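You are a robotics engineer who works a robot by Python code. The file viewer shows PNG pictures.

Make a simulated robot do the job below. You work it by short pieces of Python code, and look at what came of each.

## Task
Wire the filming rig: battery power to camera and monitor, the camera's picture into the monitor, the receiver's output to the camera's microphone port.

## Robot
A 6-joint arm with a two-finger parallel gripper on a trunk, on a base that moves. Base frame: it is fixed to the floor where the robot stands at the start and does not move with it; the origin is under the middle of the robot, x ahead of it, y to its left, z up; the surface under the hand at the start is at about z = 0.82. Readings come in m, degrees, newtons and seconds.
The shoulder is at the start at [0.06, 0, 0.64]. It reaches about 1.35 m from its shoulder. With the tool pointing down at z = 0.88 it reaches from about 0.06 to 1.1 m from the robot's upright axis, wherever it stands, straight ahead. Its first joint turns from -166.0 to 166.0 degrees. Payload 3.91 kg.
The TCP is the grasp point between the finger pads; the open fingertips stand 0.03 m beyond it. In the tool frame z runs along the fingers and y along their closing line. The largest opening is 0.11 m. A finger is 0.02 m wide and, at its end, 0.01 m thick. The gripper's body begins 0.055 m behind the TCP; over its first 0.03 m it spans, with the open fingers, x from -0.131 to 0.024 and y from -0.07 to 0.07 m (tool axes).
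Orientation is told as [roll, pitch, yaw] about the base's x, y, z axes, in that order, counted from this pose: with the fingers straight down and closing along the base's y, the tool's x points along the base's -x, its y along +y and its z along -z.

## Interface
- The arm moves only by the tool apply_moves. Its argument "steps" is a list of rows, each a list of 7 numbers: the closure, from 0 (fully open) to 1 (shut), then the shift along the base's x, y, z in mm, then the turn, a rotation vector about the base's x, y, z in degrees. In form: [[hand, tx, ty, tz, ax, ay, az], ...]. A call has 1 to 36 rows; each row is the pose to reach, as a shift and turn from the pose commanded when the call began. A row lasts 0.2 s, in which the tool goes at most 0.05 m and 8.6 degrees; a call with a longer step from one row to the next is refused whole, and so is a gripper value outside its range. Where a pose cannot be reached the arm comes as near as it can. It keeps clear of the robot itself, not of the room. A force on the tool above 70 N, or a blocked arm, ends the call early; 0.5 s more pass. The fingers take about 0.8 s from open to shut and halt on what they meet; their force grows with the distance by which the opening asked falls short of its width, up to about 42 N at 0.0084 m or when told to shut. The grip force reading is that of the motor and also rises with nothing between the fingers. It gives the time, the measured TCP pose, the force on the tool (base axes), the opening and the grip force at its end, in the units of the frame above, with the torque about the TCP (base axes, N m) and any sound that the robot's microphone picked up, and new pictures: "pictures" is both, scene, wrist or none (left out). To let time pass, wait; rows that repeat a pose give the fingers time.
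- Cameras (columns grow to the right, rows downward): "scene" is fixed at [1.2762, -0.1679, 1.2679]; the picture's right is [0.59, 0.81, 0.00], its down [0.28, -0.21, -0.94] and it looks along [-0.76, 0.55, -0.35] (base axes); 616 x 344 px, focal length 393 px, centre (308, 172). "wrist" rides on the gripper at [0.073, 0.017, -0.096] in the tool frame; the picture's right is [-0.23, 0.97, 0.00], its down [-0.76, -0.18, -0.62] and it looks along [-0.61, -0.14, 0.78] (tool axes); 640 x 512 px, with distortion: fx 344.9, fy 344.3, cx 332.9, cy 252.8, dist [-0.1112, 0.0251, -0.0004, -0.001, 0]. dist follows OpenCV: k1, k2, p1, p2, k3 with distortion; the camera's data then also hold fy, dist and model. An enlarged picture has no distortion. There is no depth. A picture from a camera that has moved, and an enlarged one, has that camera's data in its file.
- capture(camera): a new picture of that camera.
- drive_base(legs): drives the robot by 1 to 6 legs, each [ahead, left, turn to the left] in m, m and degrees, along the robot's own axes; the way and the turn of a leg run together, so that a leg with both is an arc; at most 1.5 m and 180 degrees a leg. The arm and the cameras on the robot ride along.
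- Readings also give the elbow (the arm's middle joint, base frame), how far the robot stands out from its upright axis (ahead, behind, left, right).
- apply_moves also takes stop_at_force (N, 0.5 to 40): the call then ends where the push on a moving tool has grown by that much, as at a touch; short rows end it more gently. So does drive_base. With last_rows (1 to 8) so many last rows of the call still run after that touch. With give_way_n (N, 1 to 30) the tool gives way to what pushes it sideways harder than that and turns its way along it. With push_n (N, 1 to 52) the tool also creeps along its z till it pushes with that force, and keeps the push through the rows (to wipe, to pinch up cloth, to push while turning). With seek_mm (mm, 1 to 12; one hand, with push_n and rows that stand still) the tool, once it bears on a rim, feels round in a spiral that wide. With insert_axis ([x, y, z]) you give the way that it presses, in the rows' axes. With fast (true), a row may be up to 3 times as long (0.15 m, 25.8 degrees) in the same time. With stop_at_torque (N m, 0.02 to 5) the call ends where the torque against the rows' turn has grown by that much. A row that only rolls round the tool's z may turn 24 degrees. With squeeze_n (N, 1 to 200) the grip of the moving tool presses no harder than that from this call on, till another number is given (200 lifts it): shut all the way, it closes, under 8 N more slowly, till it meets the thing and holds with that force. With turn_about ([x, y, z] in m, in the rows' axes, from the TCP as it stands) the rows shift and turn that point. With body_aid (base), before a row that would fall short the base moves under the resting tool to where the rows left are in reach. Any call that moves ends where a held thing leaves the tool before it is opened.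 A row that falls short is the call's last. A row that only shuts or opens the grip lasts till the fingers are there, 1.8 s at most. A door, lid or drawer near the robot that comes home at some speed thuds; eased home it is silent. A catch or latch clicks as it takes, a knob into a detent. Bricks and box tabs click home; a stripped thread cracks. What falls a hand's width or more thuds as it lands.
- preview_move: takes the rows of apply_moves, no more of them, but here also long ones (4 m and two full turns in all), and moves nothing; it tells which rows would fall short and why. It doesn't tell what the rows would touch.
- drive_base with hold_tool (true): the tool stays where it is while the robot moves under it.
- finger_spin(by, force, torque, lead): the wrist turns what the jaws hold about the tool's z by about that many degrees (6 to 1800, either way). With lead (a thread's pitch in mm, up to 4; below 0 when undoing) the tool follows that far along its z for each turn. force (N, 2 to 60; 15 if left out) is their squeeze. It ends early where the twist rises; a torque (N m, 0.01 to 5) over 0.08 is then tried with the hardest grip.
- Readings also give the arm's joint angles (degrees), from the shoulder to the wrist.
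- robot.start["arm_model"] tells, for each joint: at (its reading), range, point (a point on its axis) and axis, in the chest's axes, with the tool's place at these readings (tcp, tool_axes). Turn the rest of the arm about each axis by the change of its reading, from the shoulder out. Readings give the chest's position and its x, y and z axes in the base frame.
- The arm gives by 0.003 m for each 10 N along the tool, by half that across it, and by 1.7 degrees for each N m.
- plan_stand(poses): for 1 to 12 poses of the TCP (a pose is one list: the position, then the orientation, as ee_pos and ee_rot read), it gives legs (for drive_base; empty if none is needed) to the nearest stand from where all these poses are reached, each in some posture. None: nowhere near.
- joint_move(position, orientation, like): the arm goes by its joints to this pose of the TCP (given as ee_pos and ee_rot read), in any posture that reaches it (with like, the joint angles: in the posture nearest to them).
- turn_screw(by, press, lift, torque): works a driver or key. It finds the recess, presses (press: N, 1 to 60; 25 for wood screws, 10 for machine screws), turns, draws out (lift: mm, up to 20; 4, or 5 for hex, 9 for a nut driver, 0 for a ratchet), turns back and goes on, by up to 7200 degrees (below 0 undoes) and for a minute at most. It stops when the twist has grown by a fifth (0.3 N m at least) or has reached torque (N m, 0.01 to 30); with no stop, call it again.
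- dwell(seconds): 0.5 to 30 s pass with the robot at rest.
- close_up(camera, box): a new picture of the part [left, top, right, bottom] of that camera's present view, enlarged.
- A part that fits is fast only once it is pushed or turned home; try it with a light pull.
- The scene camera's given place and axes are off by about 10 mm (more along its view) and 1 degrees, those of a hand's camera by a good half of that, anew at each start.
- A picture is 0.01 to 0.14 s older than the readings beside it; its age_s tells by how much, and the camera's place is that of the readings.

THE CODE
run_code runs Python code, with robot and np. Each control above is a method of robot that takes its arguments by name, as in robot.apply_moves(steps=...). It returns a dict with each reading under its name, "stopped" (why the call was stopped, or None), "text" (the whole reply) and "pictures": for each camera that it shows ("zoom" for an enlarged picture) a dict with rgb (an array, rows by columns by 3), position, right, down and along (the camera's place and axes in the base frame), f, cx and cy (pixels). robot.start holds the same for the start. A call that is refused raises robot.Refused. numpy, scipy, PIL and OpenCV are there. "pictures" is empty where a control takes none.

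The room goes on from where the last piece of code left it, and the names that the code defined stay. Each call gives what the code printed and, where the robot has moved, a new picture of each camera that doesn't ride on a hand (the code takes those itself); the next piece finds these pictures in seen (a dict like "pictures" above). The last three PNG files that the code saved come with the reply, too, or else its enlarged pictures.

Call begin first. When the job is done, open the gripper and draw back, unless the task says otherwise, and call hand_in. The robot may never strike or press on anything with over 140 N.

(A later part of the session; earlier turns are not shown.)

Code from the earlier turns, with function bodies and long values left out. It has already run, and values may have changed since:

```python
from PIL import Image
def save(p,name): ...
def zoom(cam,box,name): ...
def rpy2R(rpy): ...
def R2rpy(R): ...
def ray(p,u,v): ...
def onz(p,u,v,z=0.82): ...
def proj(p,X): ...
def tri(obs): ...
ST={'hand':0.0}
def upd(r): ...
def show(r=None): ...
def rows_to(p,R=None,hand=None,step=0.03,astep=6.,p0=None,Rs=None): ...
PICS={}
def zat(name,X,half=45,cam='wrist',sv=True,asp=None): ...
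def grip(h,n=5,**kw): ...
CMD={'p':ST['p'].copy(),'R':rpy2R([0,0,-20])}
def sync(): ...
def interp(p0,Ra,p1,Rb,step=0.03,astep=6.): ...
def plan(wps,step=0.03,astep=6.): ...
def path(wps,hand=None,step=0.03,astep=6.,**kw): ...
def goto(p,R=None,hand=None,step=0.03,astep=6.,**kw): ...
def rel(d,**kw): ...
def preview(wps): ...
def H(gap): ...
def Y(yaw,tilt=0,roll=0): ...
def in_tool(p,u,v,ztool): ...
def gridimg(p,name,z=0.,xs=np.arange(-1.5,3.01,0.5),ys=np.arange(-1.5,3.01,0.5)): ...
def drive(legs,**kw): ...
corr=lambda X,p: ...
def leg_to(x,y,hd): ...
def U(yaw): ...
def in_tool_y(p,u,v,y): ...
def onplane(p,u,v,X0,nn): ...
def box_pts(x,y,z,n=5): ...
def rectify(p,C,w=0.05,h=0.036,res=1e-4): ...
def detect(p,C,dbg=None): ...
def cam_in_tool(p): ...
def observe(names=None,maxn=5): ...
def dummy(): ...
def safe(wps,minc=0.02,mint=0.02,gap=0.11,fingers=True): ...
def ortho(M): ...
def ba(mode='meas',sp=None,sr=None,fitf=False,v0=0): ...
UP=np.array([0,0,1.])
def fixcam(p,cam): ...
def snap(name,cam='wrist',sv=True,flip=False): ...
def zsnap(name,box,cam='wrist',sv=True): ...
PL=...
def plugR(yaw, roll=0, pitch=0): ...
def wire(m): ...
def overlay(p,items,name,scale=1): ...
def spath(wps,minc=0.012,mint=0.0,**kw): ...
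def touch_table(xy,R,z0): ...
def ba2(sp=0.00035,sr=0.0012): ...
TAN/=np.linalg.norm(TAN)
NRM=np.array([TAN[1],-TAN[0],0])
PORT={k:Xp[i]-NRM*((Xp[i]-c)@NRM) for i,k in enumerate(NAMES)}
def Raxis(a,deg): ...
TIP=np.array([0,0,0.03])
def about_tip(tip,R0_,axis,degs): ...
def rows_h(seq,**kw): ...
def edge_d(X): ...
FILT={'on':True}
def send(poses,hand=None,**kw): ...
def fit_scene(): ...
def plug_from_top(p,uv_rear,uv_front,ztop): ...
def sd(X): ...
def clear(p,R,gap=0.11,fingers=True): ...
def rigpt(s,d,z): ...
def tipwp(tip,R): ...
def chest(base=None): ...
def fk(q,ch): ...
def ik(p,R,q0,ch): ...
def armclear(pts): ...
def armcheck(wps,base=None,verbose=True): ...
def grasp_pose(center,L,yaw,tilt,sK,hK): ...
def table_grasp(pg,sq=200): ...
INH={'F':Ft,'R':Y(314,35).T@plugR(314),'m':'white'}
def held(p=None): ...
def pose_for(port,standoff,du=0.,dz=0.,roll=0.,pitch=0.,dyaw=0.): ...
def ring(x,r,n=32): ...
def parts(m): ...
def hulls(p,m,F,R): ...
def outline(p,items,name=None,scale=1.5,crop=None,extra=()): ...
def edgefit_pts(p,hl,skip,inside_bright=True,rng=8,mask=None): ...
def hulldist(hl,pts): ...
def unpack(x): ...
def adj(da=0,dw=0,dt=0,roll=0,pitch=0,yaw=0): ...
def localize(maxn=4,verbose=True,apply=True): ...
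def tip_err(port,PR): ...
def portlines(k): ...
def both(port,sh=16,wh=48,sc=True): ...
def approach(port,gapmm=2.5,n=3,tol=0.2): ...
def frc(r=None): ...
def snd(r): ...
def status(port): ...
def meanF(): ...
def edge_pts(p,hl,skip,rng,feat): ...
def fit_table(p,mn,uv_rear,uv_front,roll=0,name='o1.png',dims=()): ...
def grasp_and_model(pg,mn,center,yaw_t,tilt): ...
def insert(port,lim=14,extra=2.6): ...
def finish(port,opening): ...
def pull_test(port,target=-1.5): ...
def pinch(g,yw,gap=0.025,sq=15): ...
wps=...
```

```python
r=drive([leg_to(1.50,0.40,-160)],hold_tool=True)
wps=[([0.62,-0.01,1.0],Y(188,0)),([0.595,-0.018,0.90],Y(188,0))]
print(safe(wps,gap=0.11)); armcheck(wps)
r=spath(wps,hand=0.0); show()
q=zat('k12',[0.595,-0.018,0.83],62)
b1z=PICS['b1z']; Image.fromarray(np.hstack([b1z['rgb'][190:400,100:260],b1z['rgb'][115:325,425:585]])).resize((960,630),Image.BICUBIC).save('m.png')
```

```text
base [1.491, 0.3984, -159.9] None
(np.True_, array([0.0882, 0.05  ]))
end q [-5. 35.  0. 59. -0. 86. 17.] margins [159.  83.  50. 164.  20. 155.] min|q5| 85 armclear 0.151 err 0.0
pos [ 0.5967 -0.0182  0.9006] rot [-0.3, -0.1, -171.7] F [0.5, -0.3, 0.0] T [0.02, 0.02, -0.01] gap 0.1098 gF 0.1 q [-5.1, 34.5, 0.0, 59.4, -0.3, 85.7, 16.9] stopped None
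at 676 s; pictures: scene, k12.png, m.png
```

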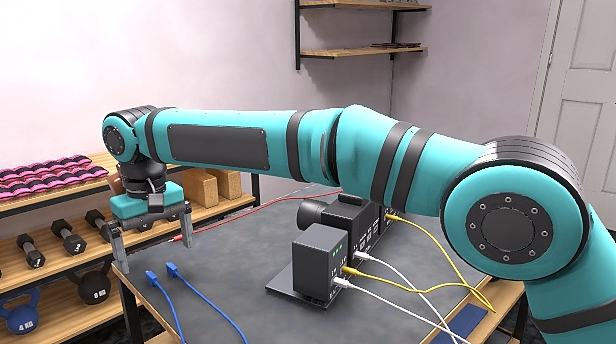

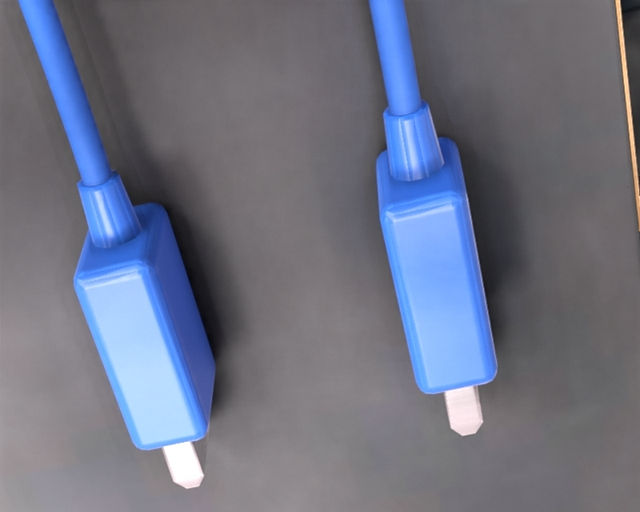

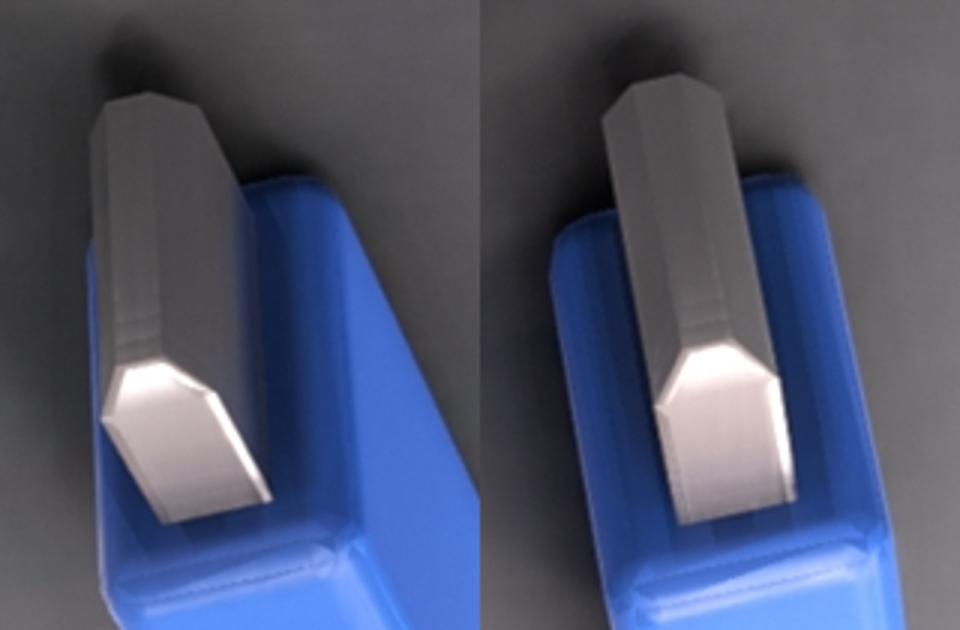

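```python
PL['blue'].update(r=0.0019,bl=0.010,b0=0.0038,b1=0.0028,ch=0.0014,cl=0.002)
q=PICS['k12']
cI,ywI=fit_table(q,'blue',(112,275),(172,443),roll=90,dims=('L','W','T'),name=None)
cO,ywO=fit_table(q,'blue',(422,208),(458,385),roll=90,dims=('L','T'),name=None)
m=PL['blue']; outline(q,[('blue',cI+U(ywI)*m['L']/2,plugR(ywI,90)),('blue',cO+U(ywO)*m['L']/2,plugR(ywO,90))],'o2.png',1.3)
r=spath([([cO[0],cO[1],0.89],Y(ywO))],hand=H(0.028)); r=grip(H(0.028),3)
r=spath([([cO[0],cO[1],0.8635],Y(ywO))],step=0.006,stop_at_force=4)
r=grip(1.0,7,squeeze_n=25); show(); zat('k13',cO,50)
```

```text
centre [0.5869 0.0059] yaw 188.4 rms 0.26 95 {'L': np.float64(28.07), 'W': np.float64(19.92), 'T': np.float64(11.03)}
centre [ 0.5929 -0.0338] yaw 188.6 rms 0.24 106 {'L': np.float64(27.9), 'T': np.float64(11.07)}
pos [ 0.5932 -0.0331  0.8624] rot [-0.1, -0.1, -171.1] F [-0.4, -0.7, 0.3] T [-0.01, 0.03, -0.01] gap 0.0098 gF 22.8 q [-5.9, 35.7, 0.0, 61.3, -0.2, 82.6, 17.1] stopped None
at 681 s; pictures: scene, o2.png, k13.png
```

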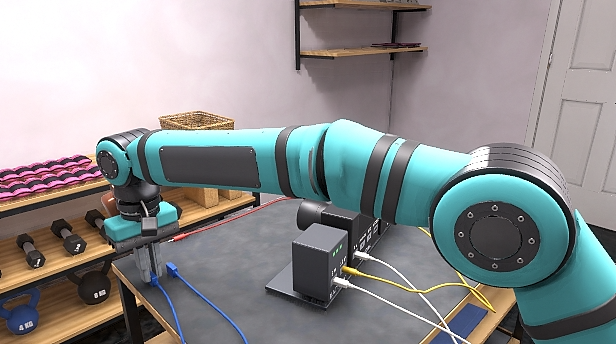

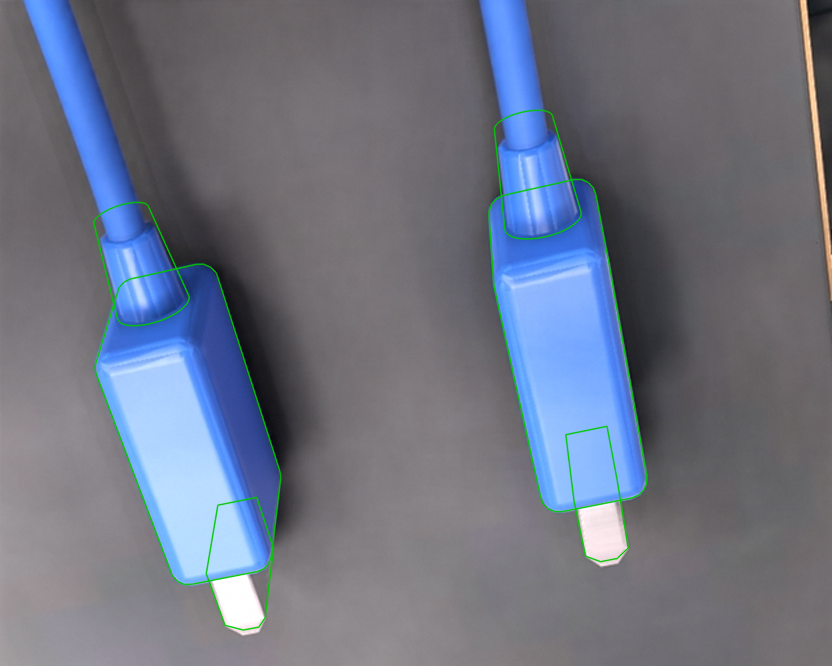

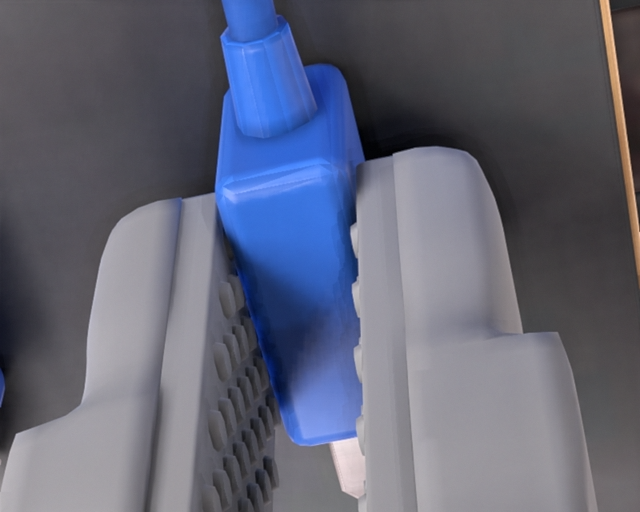

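```python
PL['blue'].update(tl=0.0095,bl=0.008,b0=0.0037,b1=0.0026)
wps=[(CMD['p']+[0,0,0.04],None),([0.64,0.0,1.02],Y(190,15)),([0.72,0.03,1.19],Y(195,40)),([0.78,0.05,1.35],Y(205,60)),([0.81,0.06,1.45],Y(212,72)),([0.85,0.07,1.50],Y(215,75)),([0.90,0.09,1.56],Y(220,78))]
print(safe(wps,gap=0.011)); armcheck(wps); preview(wps)
r=spath(wps[:4],step=0.012,astep=3); zsnap('k15',[100,200,360,344],'scene')
r=spath(wps[4:],step=0.007,astep=3); r=upd(robot.dwell(seconds=3)); show()
```

```text
(np.True_, array([0.1849, 0.0231]))
end q [ -3.  -4.   0.  57.  22.  52. -18.] margins [156.  80.  55. 142.  28. 154.] min|q5| 44 armclear 0.154 err 0.0
every row is in reach
pos [0.9005 0.0906 1.5602] rot [0.2, -78.1, -140.2] F [0.2, -0.6, -0.1] T [-0.01, 0.03, -0.03] gap 0.0098 gF 22.6 q [-2.1, -4.0, 0.0, 56.6, 22.5, 52.0, -18.1] stopped None
at 703 s; pictures: scene, k15.png
```

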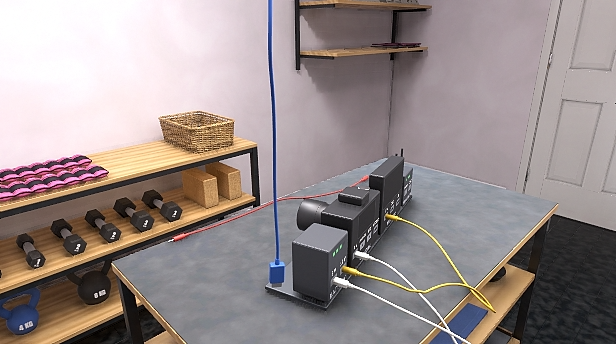

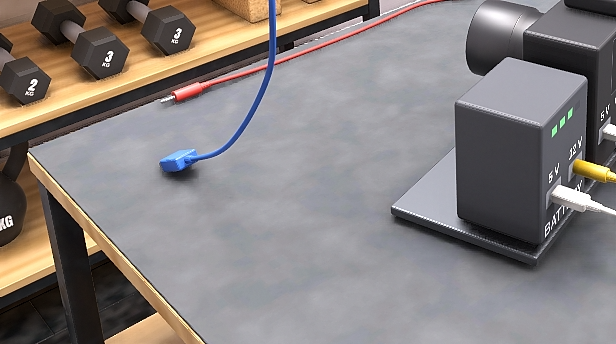

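```python
g=fixcam(seen['scene'],'scene'); tip=ST['p']+ST['R']@TIP
for z in (0.88,0.89,0.90,0.91,0.92): print(onz(g,277,291,z),end=' ')
print('grip',tip)
wps=[([0.97,0.16,1.585],Y(222,78)),([0.96,0.38,1.585],Y(228,78)),([0.92,0.58,1.57],Y(235,78))]
armcheck(wps); preview(wps)
r=spath(wps,step=0.009,astep=3)
print(armcheck([(CMD['p'],CMD['R'])],(1.42,0.80,-155)))
r=drive([leg_to(1.44,0.78,-155)],hold_tool=True); show()
r=upd(robot.dwell(seconds=5))
q=zsnap('k15',[420,150,520,230],'scene')
```

```text
[0.819  0.1009 0.88  ] [0.8306 0.0943 0.89  ] [0.8423 0.0876 0.9   ] [0.8539 0.0809 0.91  ] [0.8656 0.0743 0.92  ] grip [0.878  0.0717 1.554 ]
end q [ 62.  12.   0.  35.  86. 104. -49.] margins [102.  74.  33.  78.  11. 122.] min|q5| 54 armclear 0.366 err 0.0
every row is in reach
end q [ 19. -10.   0.  61.  52.  69. -39.] margins [145.  74.  59. 112.  46. 133.] min|q5| 69 armclear 0.398 err 0.0
True
base [1.4304, 0.7778, -155.2] None
pos [0.9212 0.579  1.5691] rot [-0.5, -78.0, -124.4] F [0.5, 0.3, 0.2] T [-0.01, -0.02, 0.01] gap 0.0098 gF 22.5 q [23.9, -10.1, 0.0, 60.9, 56.7, 71.8, -41.6] stopped None
at 731 s; pictures: scene, k15.png
```

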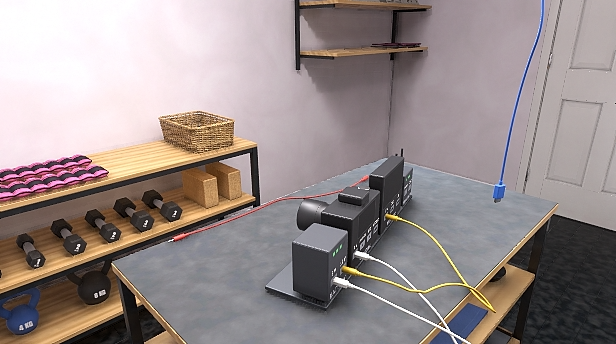

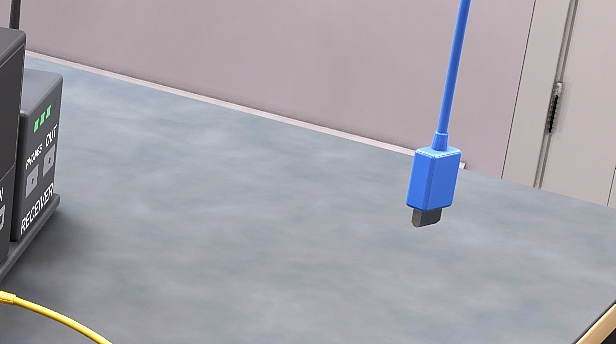

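```python
q=PICS['k15']; tip=ST['p']+ST['R']@TIP
for z in (0.91,0.92,0.93,0.94): print(onz(q,424,224,z),end=' ')
print('grip',tip)
Rh=Y(254,76)
wps=[tipwp([0.883,0.558,1.48],Rh)]
armcheck(wps+[tipwp([0.80,0.545,1.40],Rh),tipwp(rigpt(0.35,-0.02,1.29),Y(245,72))])
r=spath(wps,step=0.006,astep=2); r=upd(robot.dwell(seconds=5))
q=zsnap('k12',[420,180,520,270],'scene')
```

```text
[0.874  0.6249 0.91  ] [0.8851 0.603  0.92  ] [0.8962 0.5811 0.93  ] [0.9073 0.5592 0.94  ] grip [0.9044 0.5549 1.5628]
end q [ 21.   3.   0.  78.  66.  66. -71.] margins [136.  74.  62.  92.  29. 101.] min|q5| 66 armclear 0.36 err 0.0
at 740 s; pictures: scene, k12.png
```

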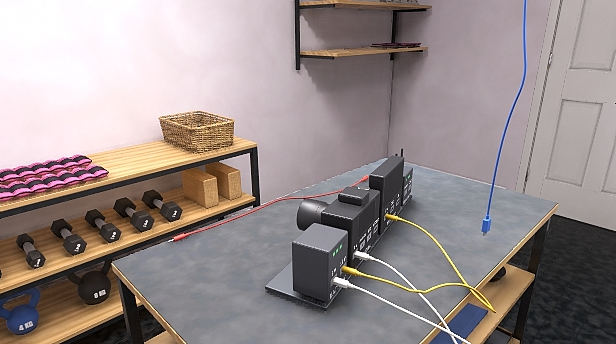

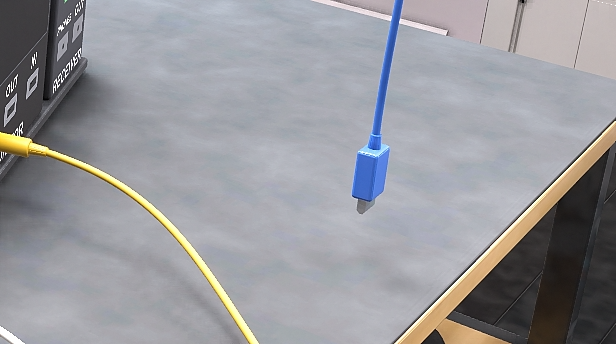

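```python
q=PICS['k12']; print(onz(q,362,213,0.857))
r=rel([0,0,-0.037],step=0.004)
r=rel(U(190)*0.03+[0,0,-0.010],step=0.004); zsnap('k12',[420,195,520,275],'scene')
r=rel(U(190)*0.05+[0,0,-0.03],step=0.005); zsnap('k13',[420,195,520,275],'scene'); show(); print(ST['p']+ST['R']@TIP)
```

```text
[0.8916 0.5607 0.857 ]
pos [0.8111 0.5736 1.4102] rot [0.8, -76.0, -106.7] F [-0.3, -0.3, 0.4] T [0.01, 0.02, -0.01] gap 0.0098 gF 22.6 q [26.6, -4.0, 0.0, 74.4, 71.9, 81.7, -67.3] stopped None
[0.8031 0.5456 1.4029]
at 747 s; pictures: scene, k12.png, k13.png
```

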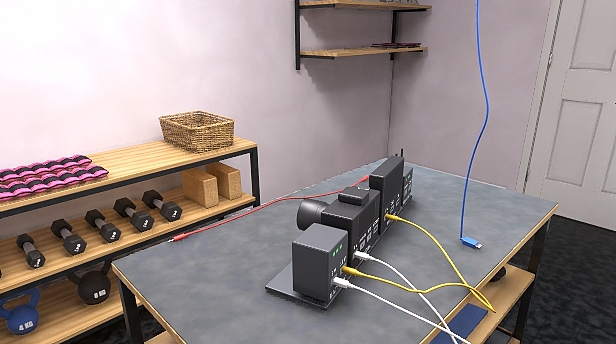

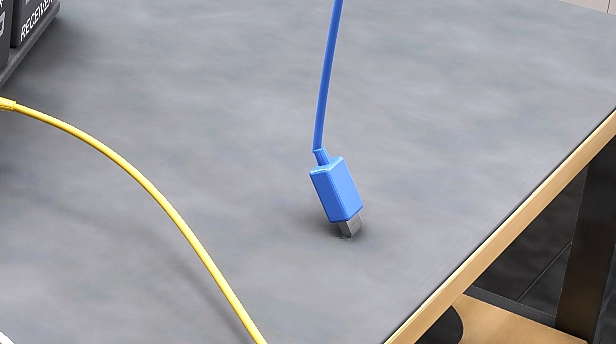

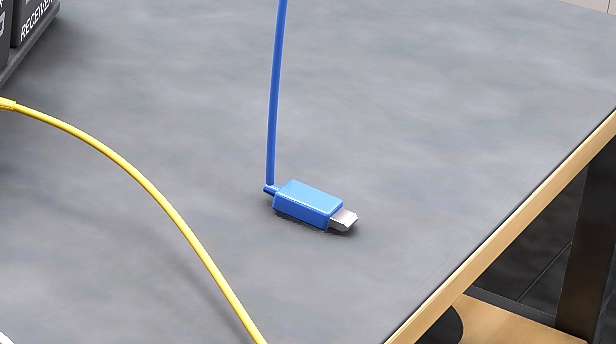

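```python
Bk=rigpt(0.345,-0.038,0.975)
arc=lambda rr,az,el: Bk+rr*(U(az)*np.cos(np.radians(el))+UP*np.sin(np.radians(el)))
wps=[tipwp([0.735,0.53,1.345],Y(245,75)),tipwp(rigpt(0.35,-0.02,1.285),Y(238,72)),tipwp(arc(0.28,200,72),Y(232,60)),tipwp(arc(0.272,208,50),Y(228,45)),tipwp(arc(0.263,214,25),Y(225,25))]
wps2=[tipwp(arc(0.255,219,0),Y(222,10)),tipwp(arc(0.25,221,-18),Y(220,0)),tipwp(arc(0.246,222,-30),Y(220,0))]
print(safe(wps+wps2,gap=0.011)); armcheck(wps+wps2)
r=spath(wps[:3],step=0.008,astep=3); zsnap('k12',[330,100,520,280],'scene')
r=spath(wps[3:],step=0.008,astep=3); zsnap('k13',[330,100,520,280],'scene'); show()
```

```text
(np.True_, array([0.0578, 0.032 ]))
end q [  1.  40.   0.  53.  -0.  87. -16.] margins [139.  73.  29.  94.  19. 103.] min|q5| 57 armclear 0.061 err 0.0
pos [0.4649 0.3752 1.1129] rot [0.2, -24.6, -134.9] F [0.6, -0.8, -0.5] T [0.0, -0.01, 0.02] gap 0.0098 gF 22.7 q [4.4, 37.5, 0.0, 33.2, 10.3, 86.4, -23.5] stopped None
at 762 s; pictures: scene, k12.png, k13.png
```

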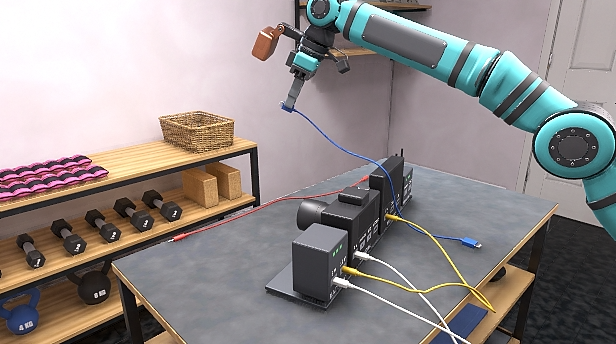

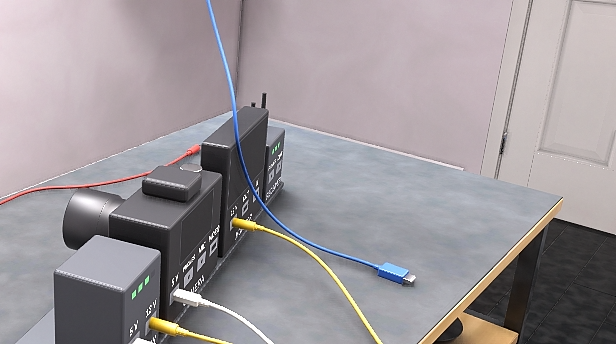

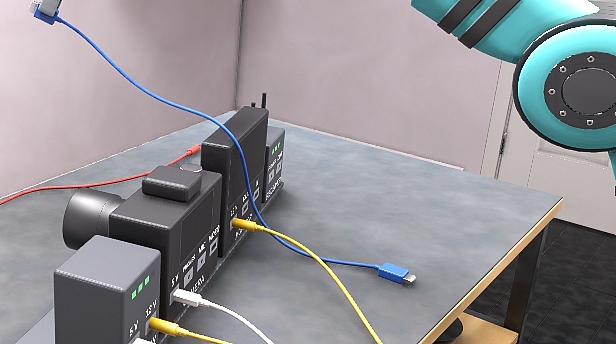

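```python
r=spath(wps2,step=0.008,astep=3); show()
r=rel([0,0,-0.028],step=0.0015,stop_at_force=2); show()
r=rel([0,0,0.001]); r=grip(H(0.06),6); r=upd(robot.dwell(seconds=1))
tipA=ST['p']+ST['R']@TIP
zat('k12',tipA-[0,0,0.008],70)
zsnap('k14',[280,130,520,280],'scene')
```

```text
pos [0.4952 0.3549 0.8825] rot [0.3, 0.1, -139.9] F [0.4, 0.2, 0.2] T [0.0, 0.0, 0.01] gap 0.0098 gF 22.4 q [0.6, 39.0, 0.0, 53.4, 0.3, 87.4, -16.0] stopped None
STOP: stopped in row 15: the force on the tool changed by as much as was asked; the commanded pose now lies on the row's line, as far along as the tool got
pos [0.4962 0.3575 0.8622] rot [0.3, 0.1, -139.9] F [-0.2, -1.8, 1.8] T [-0.01, -0.06, 0.0] gap 0.0098 gF 22.7 q [0.7, 38.9, 0.0, 55.7, 0.3, 85.2, -16.0] stopped stopped in row 15: the force on the tool changed by as much as was asked; the commanded pose now lies on the row's line, as far along as the tool got
at 776 s; pictures: scene, k12.png, k14.png
```

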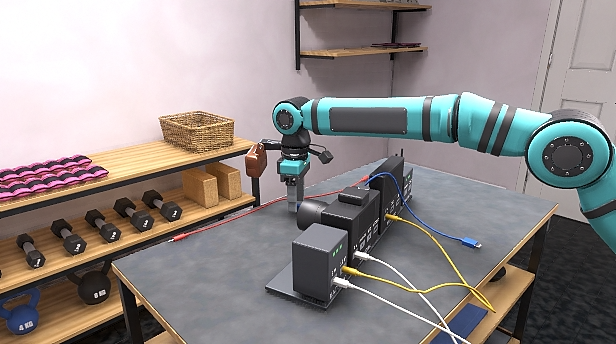

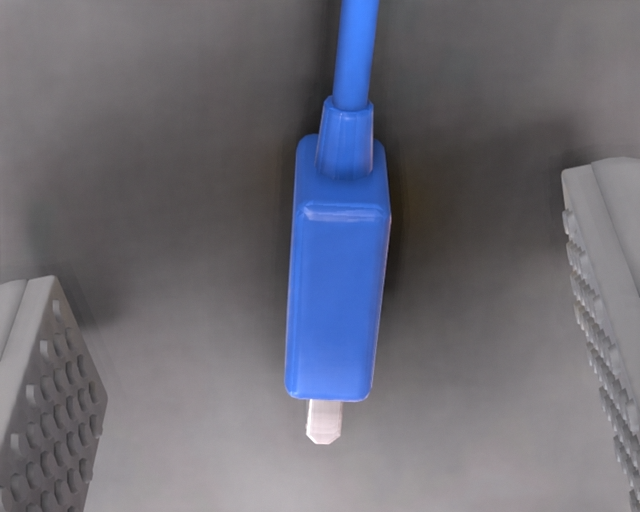

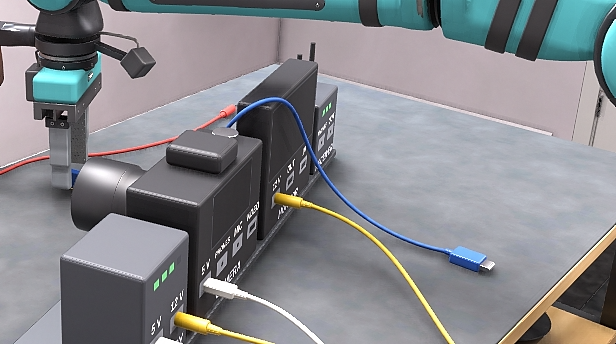

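```python
cB,ywB=fit_table(PICS['k12'],'blue',(347,210),(328,398),roll=90,name=None)
left=U(ywB+90); gap=0.06
st=cB-left*(gap/2-0.0055-0.005)
r=spath([([CMD['p'][0],CMD['p'][1],0.8665],None),([st[0],st[1],0.8665],Y(ywB))],step=0.004,astep=3)
for i in range(3):
    r=rel(-left*0.008,step=0.002); zat(f'k{12+i}',cB-left*0.008,60)
show()
```

```text
centre [0.497  0.3551] yaw 203.3 rms 0.37 113 {}
pos [0.4796 0.395  0.8679] rot [0.0, 0.3, -156.7] F [0.1, -0.5, 0.5] T [0.01, -0.03, -0.05] gap 0.0596 gF 0.1 q [3.1, 39.0, 0.0, 55.2, 0.0, 85.8, -1.8] stopped None
at 782 s; pictures: scene, k12.png, k13.png, k14.png
```

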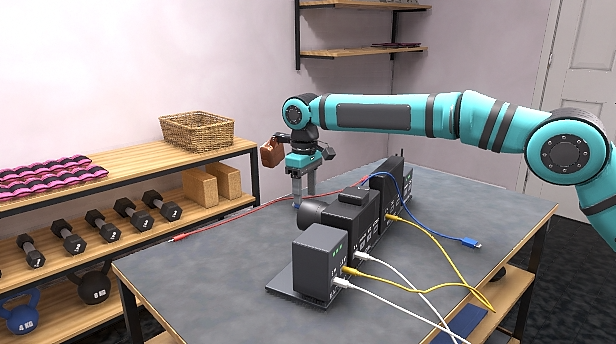

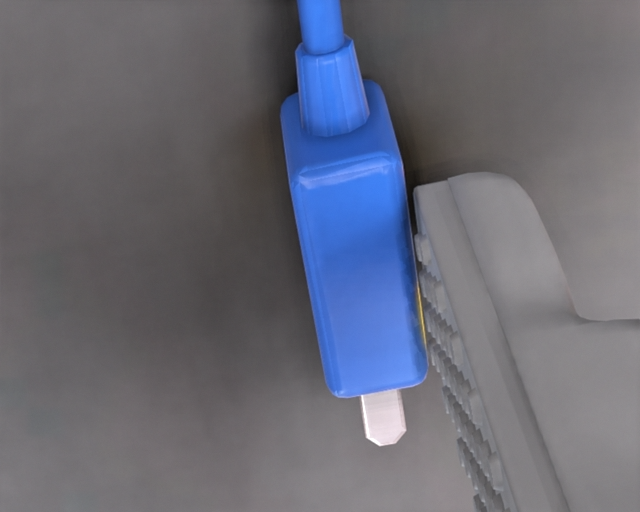

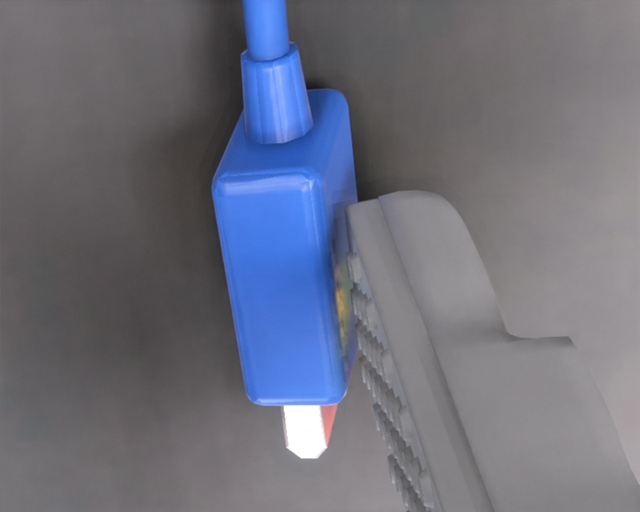

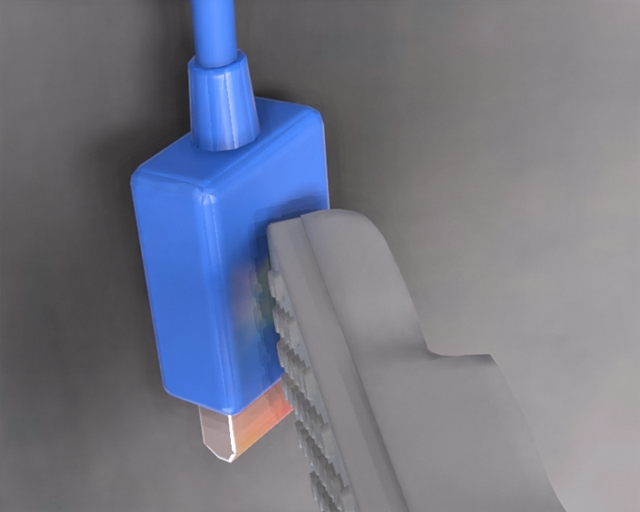

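```python
r=rel(-left*0.006+[0,0,-0.002],step=0.0015,stop_at_force=3); zat('k12',cB-left*0.012,60)
r=rel(-left*0.003+[0,0,-0.003],step=0.001,stop_at_force=3); zat('k13',cB-left*0.012,60); show()
r=rel([0,0,0.025],step=0.003); r=upd(robot.dwell(seconds=1.5)); zat('k14',cB-left*0.012,60)
```

```text
pos [0.4762 0.4024 0.8615] rot [0.0, 0.3, -156.7] F [0.0, -0.6, 0.6] T [0.0, 0.02, -0.02] gap 0.0596 gF 0.0 q [3.6, 39.0, 0.0, 55.7, 0.0, 85.3, -2.3] stopped None
at 788 s; pictures: scene, k12.png, k13.png, k14.png
```

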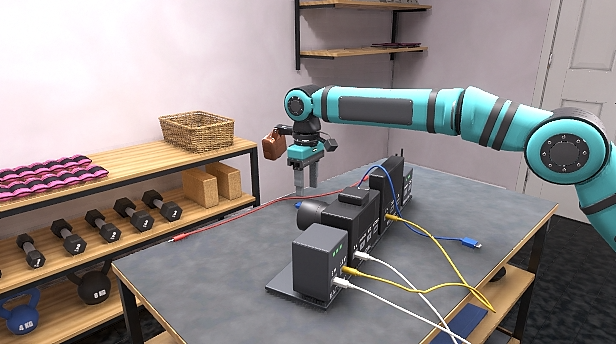

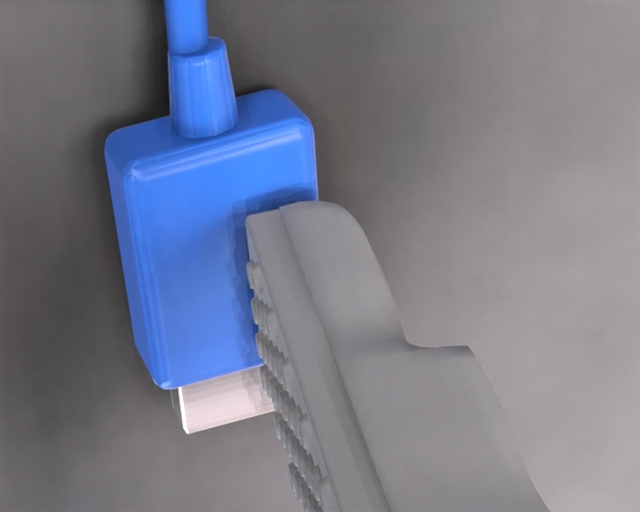

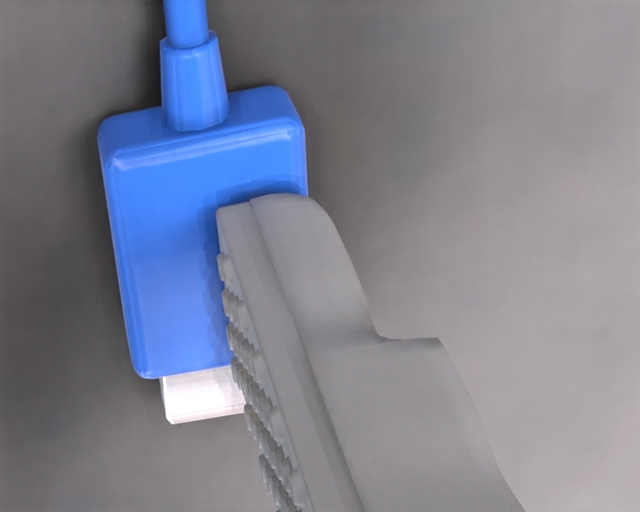

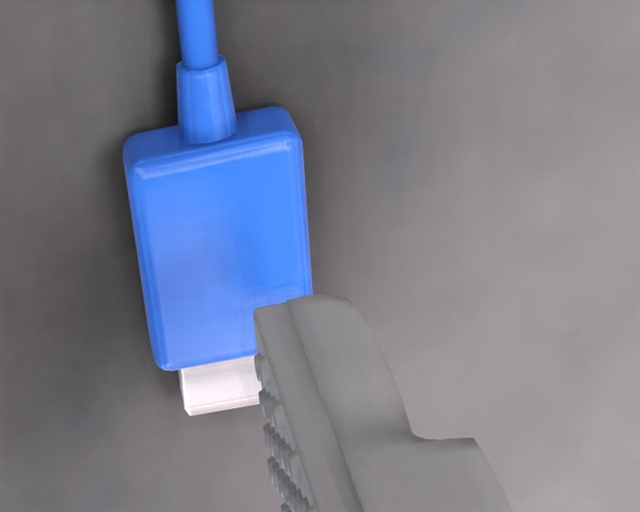

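```python
zsnap('k14',[330,140,500,265],'scene')
wps=[(CMD['p']+[0,0,0.17],Y(203)),([0.58,0.44,1.12],Y(203))]
r=spath(wps,hand=0.0); snap('k12')
wps=[([0.78,0.53,1.15],Y(203))]
r=spath(wps); snap('k13')
```

```text
at 793 s; pictures: scene, k14.png, k12.png, k13.png
```

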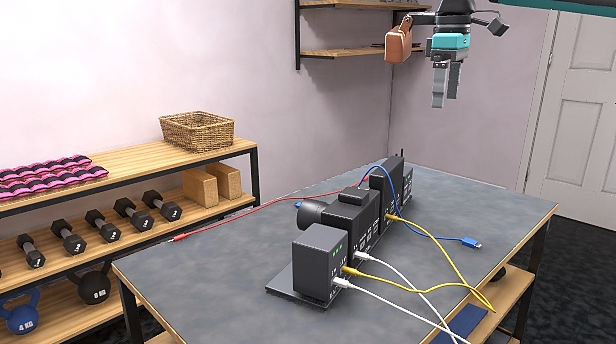

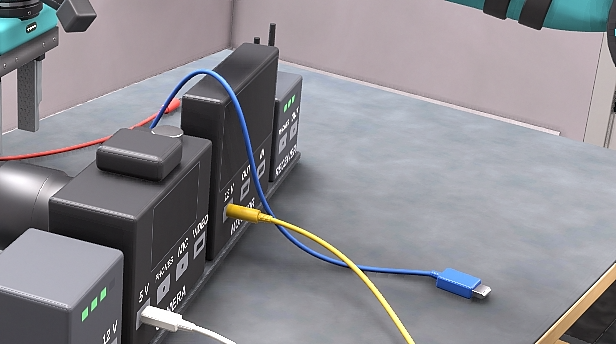

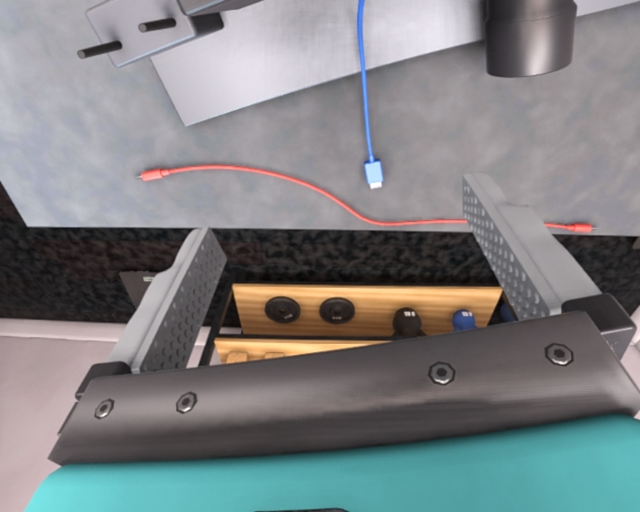

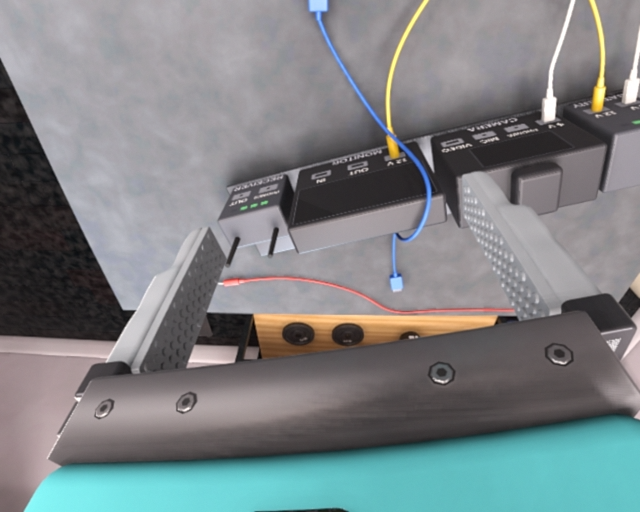

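```python
k14=PICS['k14']; a=onz(k14,440,277,0.828); b=onz(k14,478,288,0.828); yw=np.degrees(np.arctan2(*(b-a)[1::-1])); c=(a+b)/2; print(c,sd(c),yw)
r=spath([([0.86,0.58,1.12],Y(250))])
r=drive([leg_to(1.36,1.0,-140)],hold_tool=True)
wps=[([c[0],c[1],1.08],Y(300)),([c[0],c[1],1.02],Y(360)),([c[0],c[1],0.92],Y(365))]
print(safe(wps,gap=0.05)); armcheck(wps)
r=spath(wps,hand=H(0.05)); show(); snap('k13'); q=zat('k12',c,50,sv=False)
uv=proj(q,np.array([c-U(yw)*0.014+[0,0,0.003],c+U(yw)*0.014+[0,0,0.003]]))
cF,ywF=fit_table(q,'blue',uv[0],uv[1],name='o2.png'); print(sd(cF))
```

```text
[0.8634 0.5593 0.828 ] [0.3096 0.1776 0.828 ] 17.490546060328086
base [1.3286, 0.9829, -139.7] None
(np.True_, array([0.0985, 0.07  ]))
end q [  -3.   -1.    0.  108.   -0.   74. -142.] margins [161.  82.  39. 164.  21.  30.] min|q5| 74 armclear 0.173 err 0.0
pos [0.8644 0.5591 0.9195] rot [0.1, -0.1, 4.8] F [0.4, -0.6, -0.7] T [0.01, 0.03, -0.03] gap 0.05 gF 0.1 q [-2.6, -1.7, 0.0, 107.7, -0.1, 73.9, -142.2] stopped None
centre [0.8601 0.5616] yaw 9.8 rms 0.35 126 {}
[0.3131 0.1755 0.8252]
at 806 s; pictures: scene, k13.png, o2.png
```

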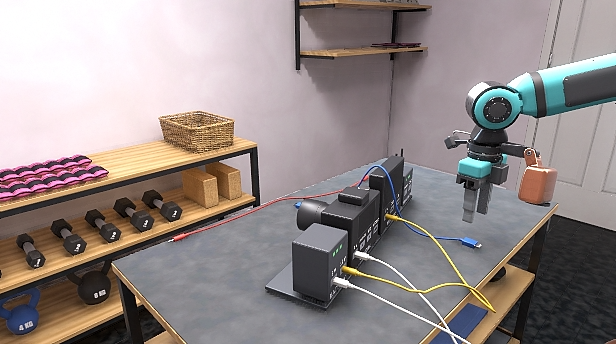

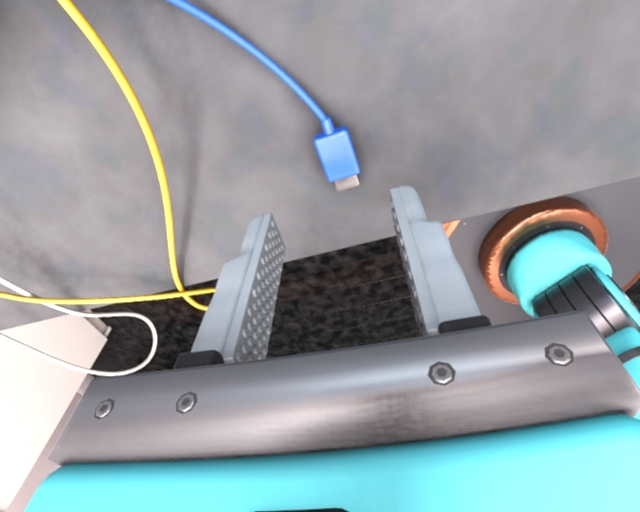

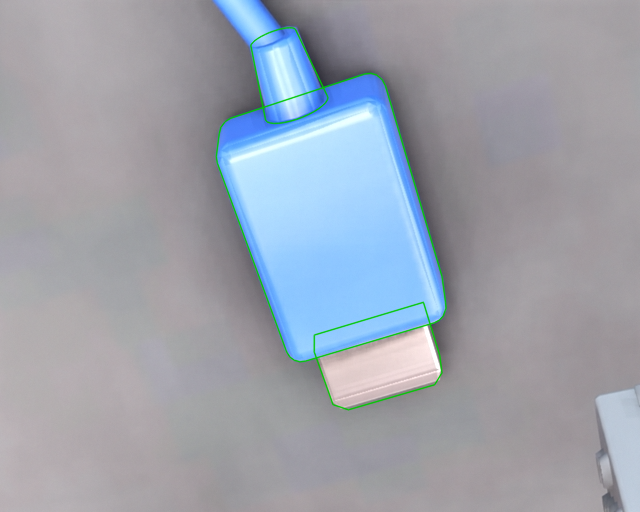

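```python
for tl in (28,30,33):
    pg,Rg=grasp_pose(cF,0.028,ywF-2,tl,0.0225,0.001); print(tl,clear(pg,Rg,0.036))
pg,Rg=grasp_pose(cF,0.028,ywF-2,30,0.0225,0.001)
wps=[(pg+U(ywF)*0.02+[0,0,0.05],Rg),(pg+[0,0,0.014],Rg)]
print(safe(wps,gap=0.036)); armcheck(wps)
r=spath(wps,hand=H(0.036),step=0.008,astep=3,minc=0.008); show(); snap('k13')
q=zat('k14',cF,50,sv=False); outline(q,[('blue',cF+U(ywF)*0.014,plugR(ywF))],'o1.png',1)
```

```text
28 (np.float64(0.0216), np.float64(0.001))
30 (np.float64(0.0189), np.float64(0.001))
33 (np.float64(0.0153), np.float64(0.001))
(np.False_, array([0.0189, 0.015 ]))
end q [   4.   10.    0.  103.   14.   94. -154.] margins [160.  85.  41. 150.  18.  18.] min|q5| 79 armclear 0.034 err 0.0
pos [0.8461 0.5593 0.8655] rot [-0.2, -29.9, 7.9] F [0.0, -0.2, -0.1] T [0.0, -0.02, 0.0] gap 0.0355 gF 0.0 q [3.5, 9.7, 0.0, 103.2, 14.0, 93.5, -153.8] stopped None
at 810 s; pictures: scene, k13.png, o1.png
```

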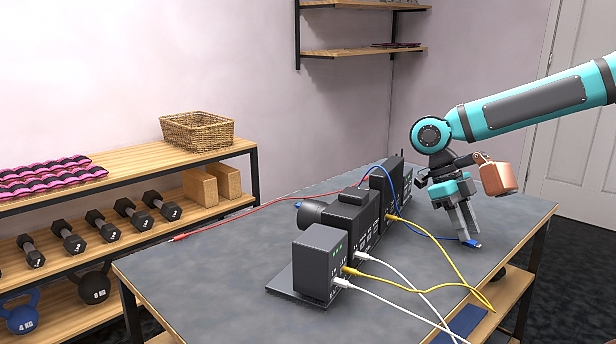

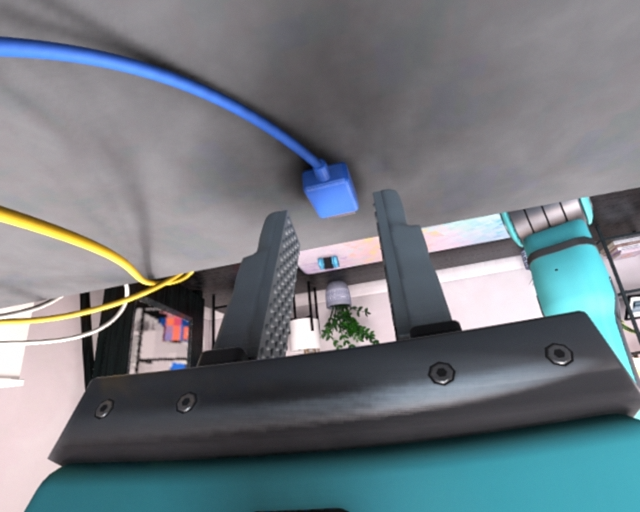

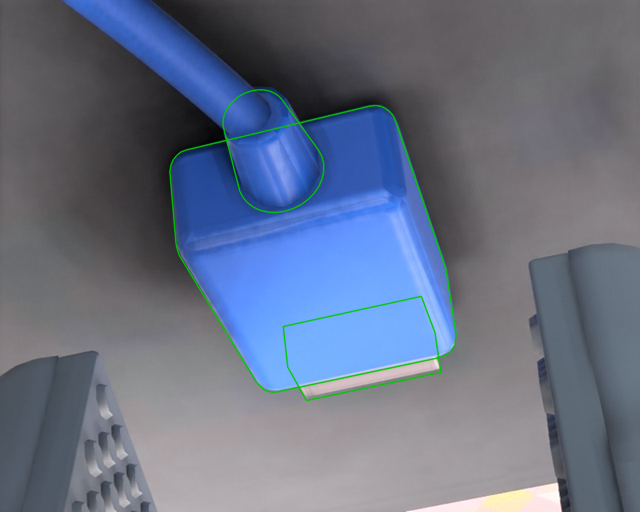

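```python
q=grasp_and_model(pg,'blue',cF,ywF-2,30)
adj(dt=-1.0)
def plugwp(s,d,z,yaw):
    R=plugR(yaw)@INH['R'].T; return (rigpt(s,d,z)-R@INH['F'],R)
pp,Rr=pose_for('CVID',0.032)
wps=[(CMD['p']+U(ywF)*0.005+[0,0,0.035],None),plugwp(0.29,0.195,0.89,340),plugwp(0.21,0.17,0.905,295),plugwp(0.17,0.12,0.905,248),plugwp(0.20,0.07,0.89,208),(pp,Rr)]
print(safe(wps,gap=0.02)); armcheck(wps)
r=spath(wps[:3],step=0.008,astep=3); zsnap('k15',[330,120,520,280],'scene')
r=spath(wps[3:],step=0.008,astep=3); show()
FILT['on']=False
PR=localize(); tip_err('CVID',PR); both('CVID',wh=55)
```

```text
STOP: stopped in row 18: the force on the tool changed by as much as was asked; the commanded pose now lies on the row's line, as far along as the tool got
K at touch -0.0007807225425796593
pos [0.8464 0.5603 0.8506] rot [-0.1, -30.2, 7.8] F [-1.3, -0.1, 0.5] T [-0.03, 0.0, 0.02] gap 0.0188 gF 41.6 q [3.5, 10.3, 0.0, 104.0, 14.0, 92.4, -154.1] stopped None
(np.False_, array([0.0139, 0.0085]))
end q [-11.   5.   0. 106. -19.  43.  38.] margins [151.  81.  36. 132.  20.  19.] min|q5| 41 armclear 0.052 err 0.0
pos [0.802  0.4131 0.8934] rot [0.0, -30.0, -154.7] F [-0.5, -0.6, -0.1] T [0.0, 0.0, 0.01] gap 0.019 gF 41.8 q [-11.4, 4.7, 0.0, 106.4, -18.8, 43.0, 37.1] stopped None
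loc [('CPH', 337), ('MOUT', 336), ('MIN', 337)] corr s,d,z [-0.08  0.75  0.04] res [0.2, 0.06, 0.14] vs CMD [0.71 0.07 0.4 ]
tip rel. port: s -0.53  d 23.15  z 0.75 mm; roll 0.1 pitch -0.2 yaw 0.1
at 832 s; pictures: scene, k15.png, o2.png, o1.png
```

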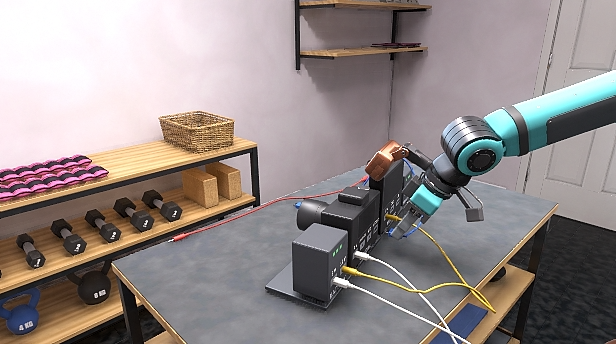

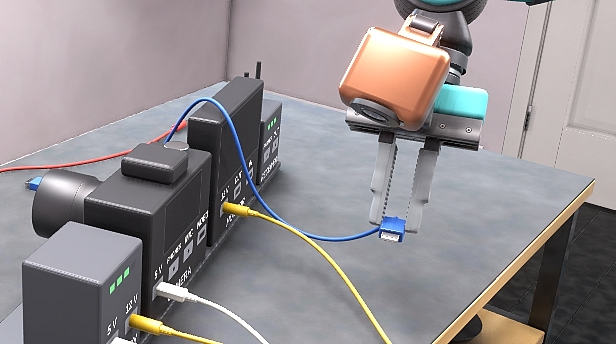

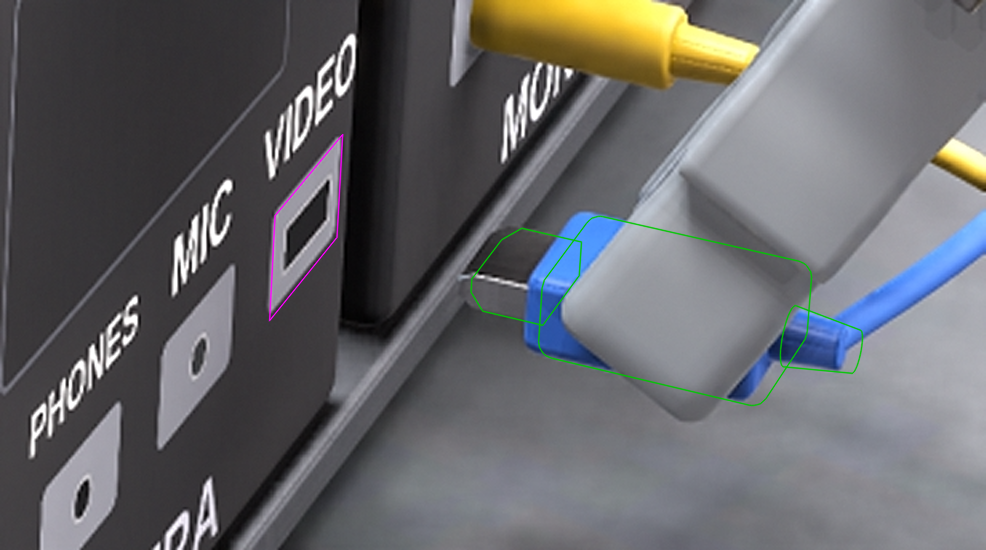

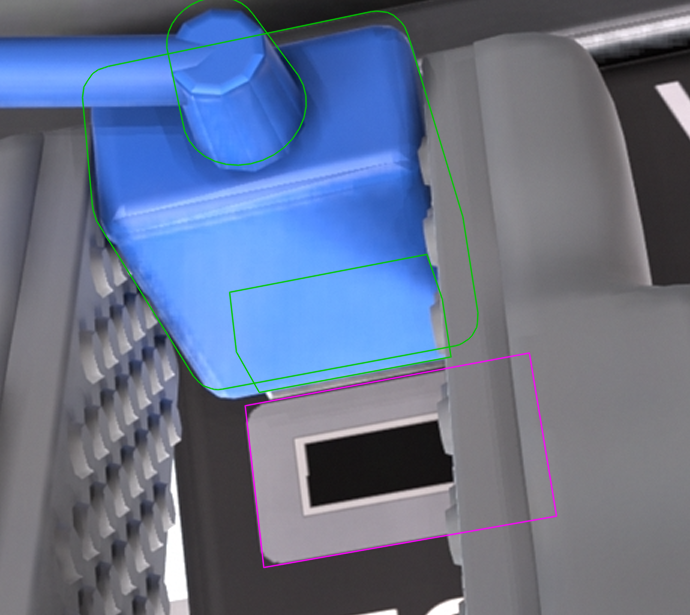

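```python
adj(da=1.7,dt=-0.05)
approach('CVID',3.0,n=4); localize(); both('CVID',wh=55)
```

```text
tip rel. port: s -0.68  d 2.82  z -0.10 mm; roll -0.2 pitch 0.3 yaw 0.0
tip rel. port: s 0.72  d 3.29  z 0.48 mm; roll 0.3 pitch 0.0 yaw 0.1
tip rel. port: s 0.16  d 2.40  z -0.28 mm; roll 0.1 pitch -0.0 yaw 0.1
tip rel. port: s -0.35  d 2.91  z -0.12 mm; roll -0.5 pitch -0.2 yaw -0.3
loc [('CPH', 341), ('MOUT', 340), ('MIN', 340)] corr s,d,z [-0.06 -0.15  0.49] res [0.0, 0.02, 0.03] vs CMD [ 0.01  0.   -0.01]
at 835 s; pictures: scene, o2.png, o1.png
```

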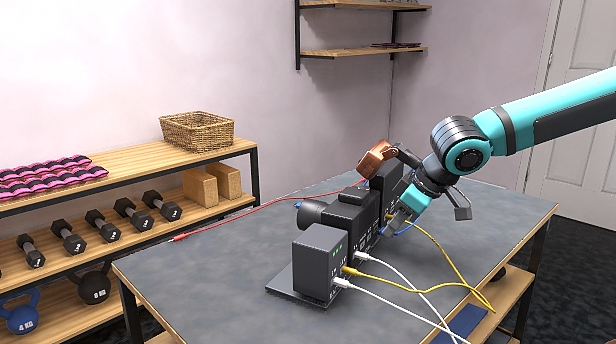

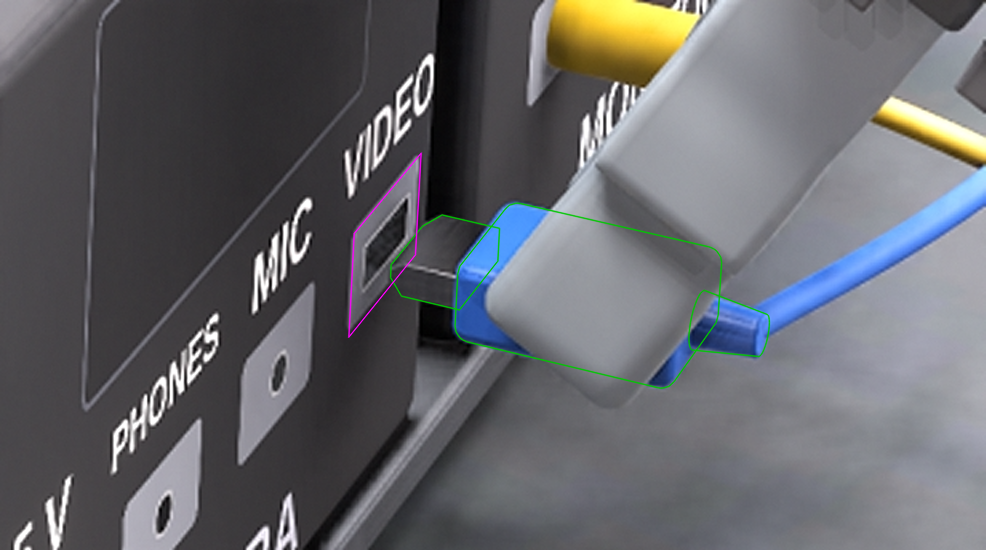

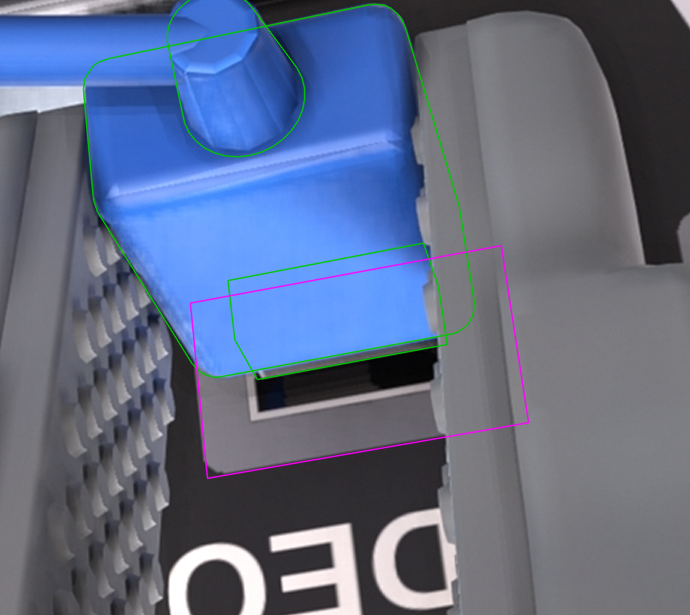

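```python
r=rel(TAN*0.0004-NRM*0.0015)
T=insert('CVID',lim=16)
zat('k15',PORT['CVID']+NRM*0.012,16,'scene')
```

```text
F s 0.5 d 0.2 z 0.0 gap 0.019
tip rel. port: s -0.14  d 1.24  z -0.64 mm; roll -0.4 pitch -0.1 yaw -0.4
SOUND ['heard: snap']
F s 0.3 d 10.2 z 0.7 gap 0.0185
tip rel. port: s 0.18  d -9.12  z -0.08 mm; roll -0.5 pitch -0.6 yaw -0.3
at 840 s; pictures: scene, k15.png
```

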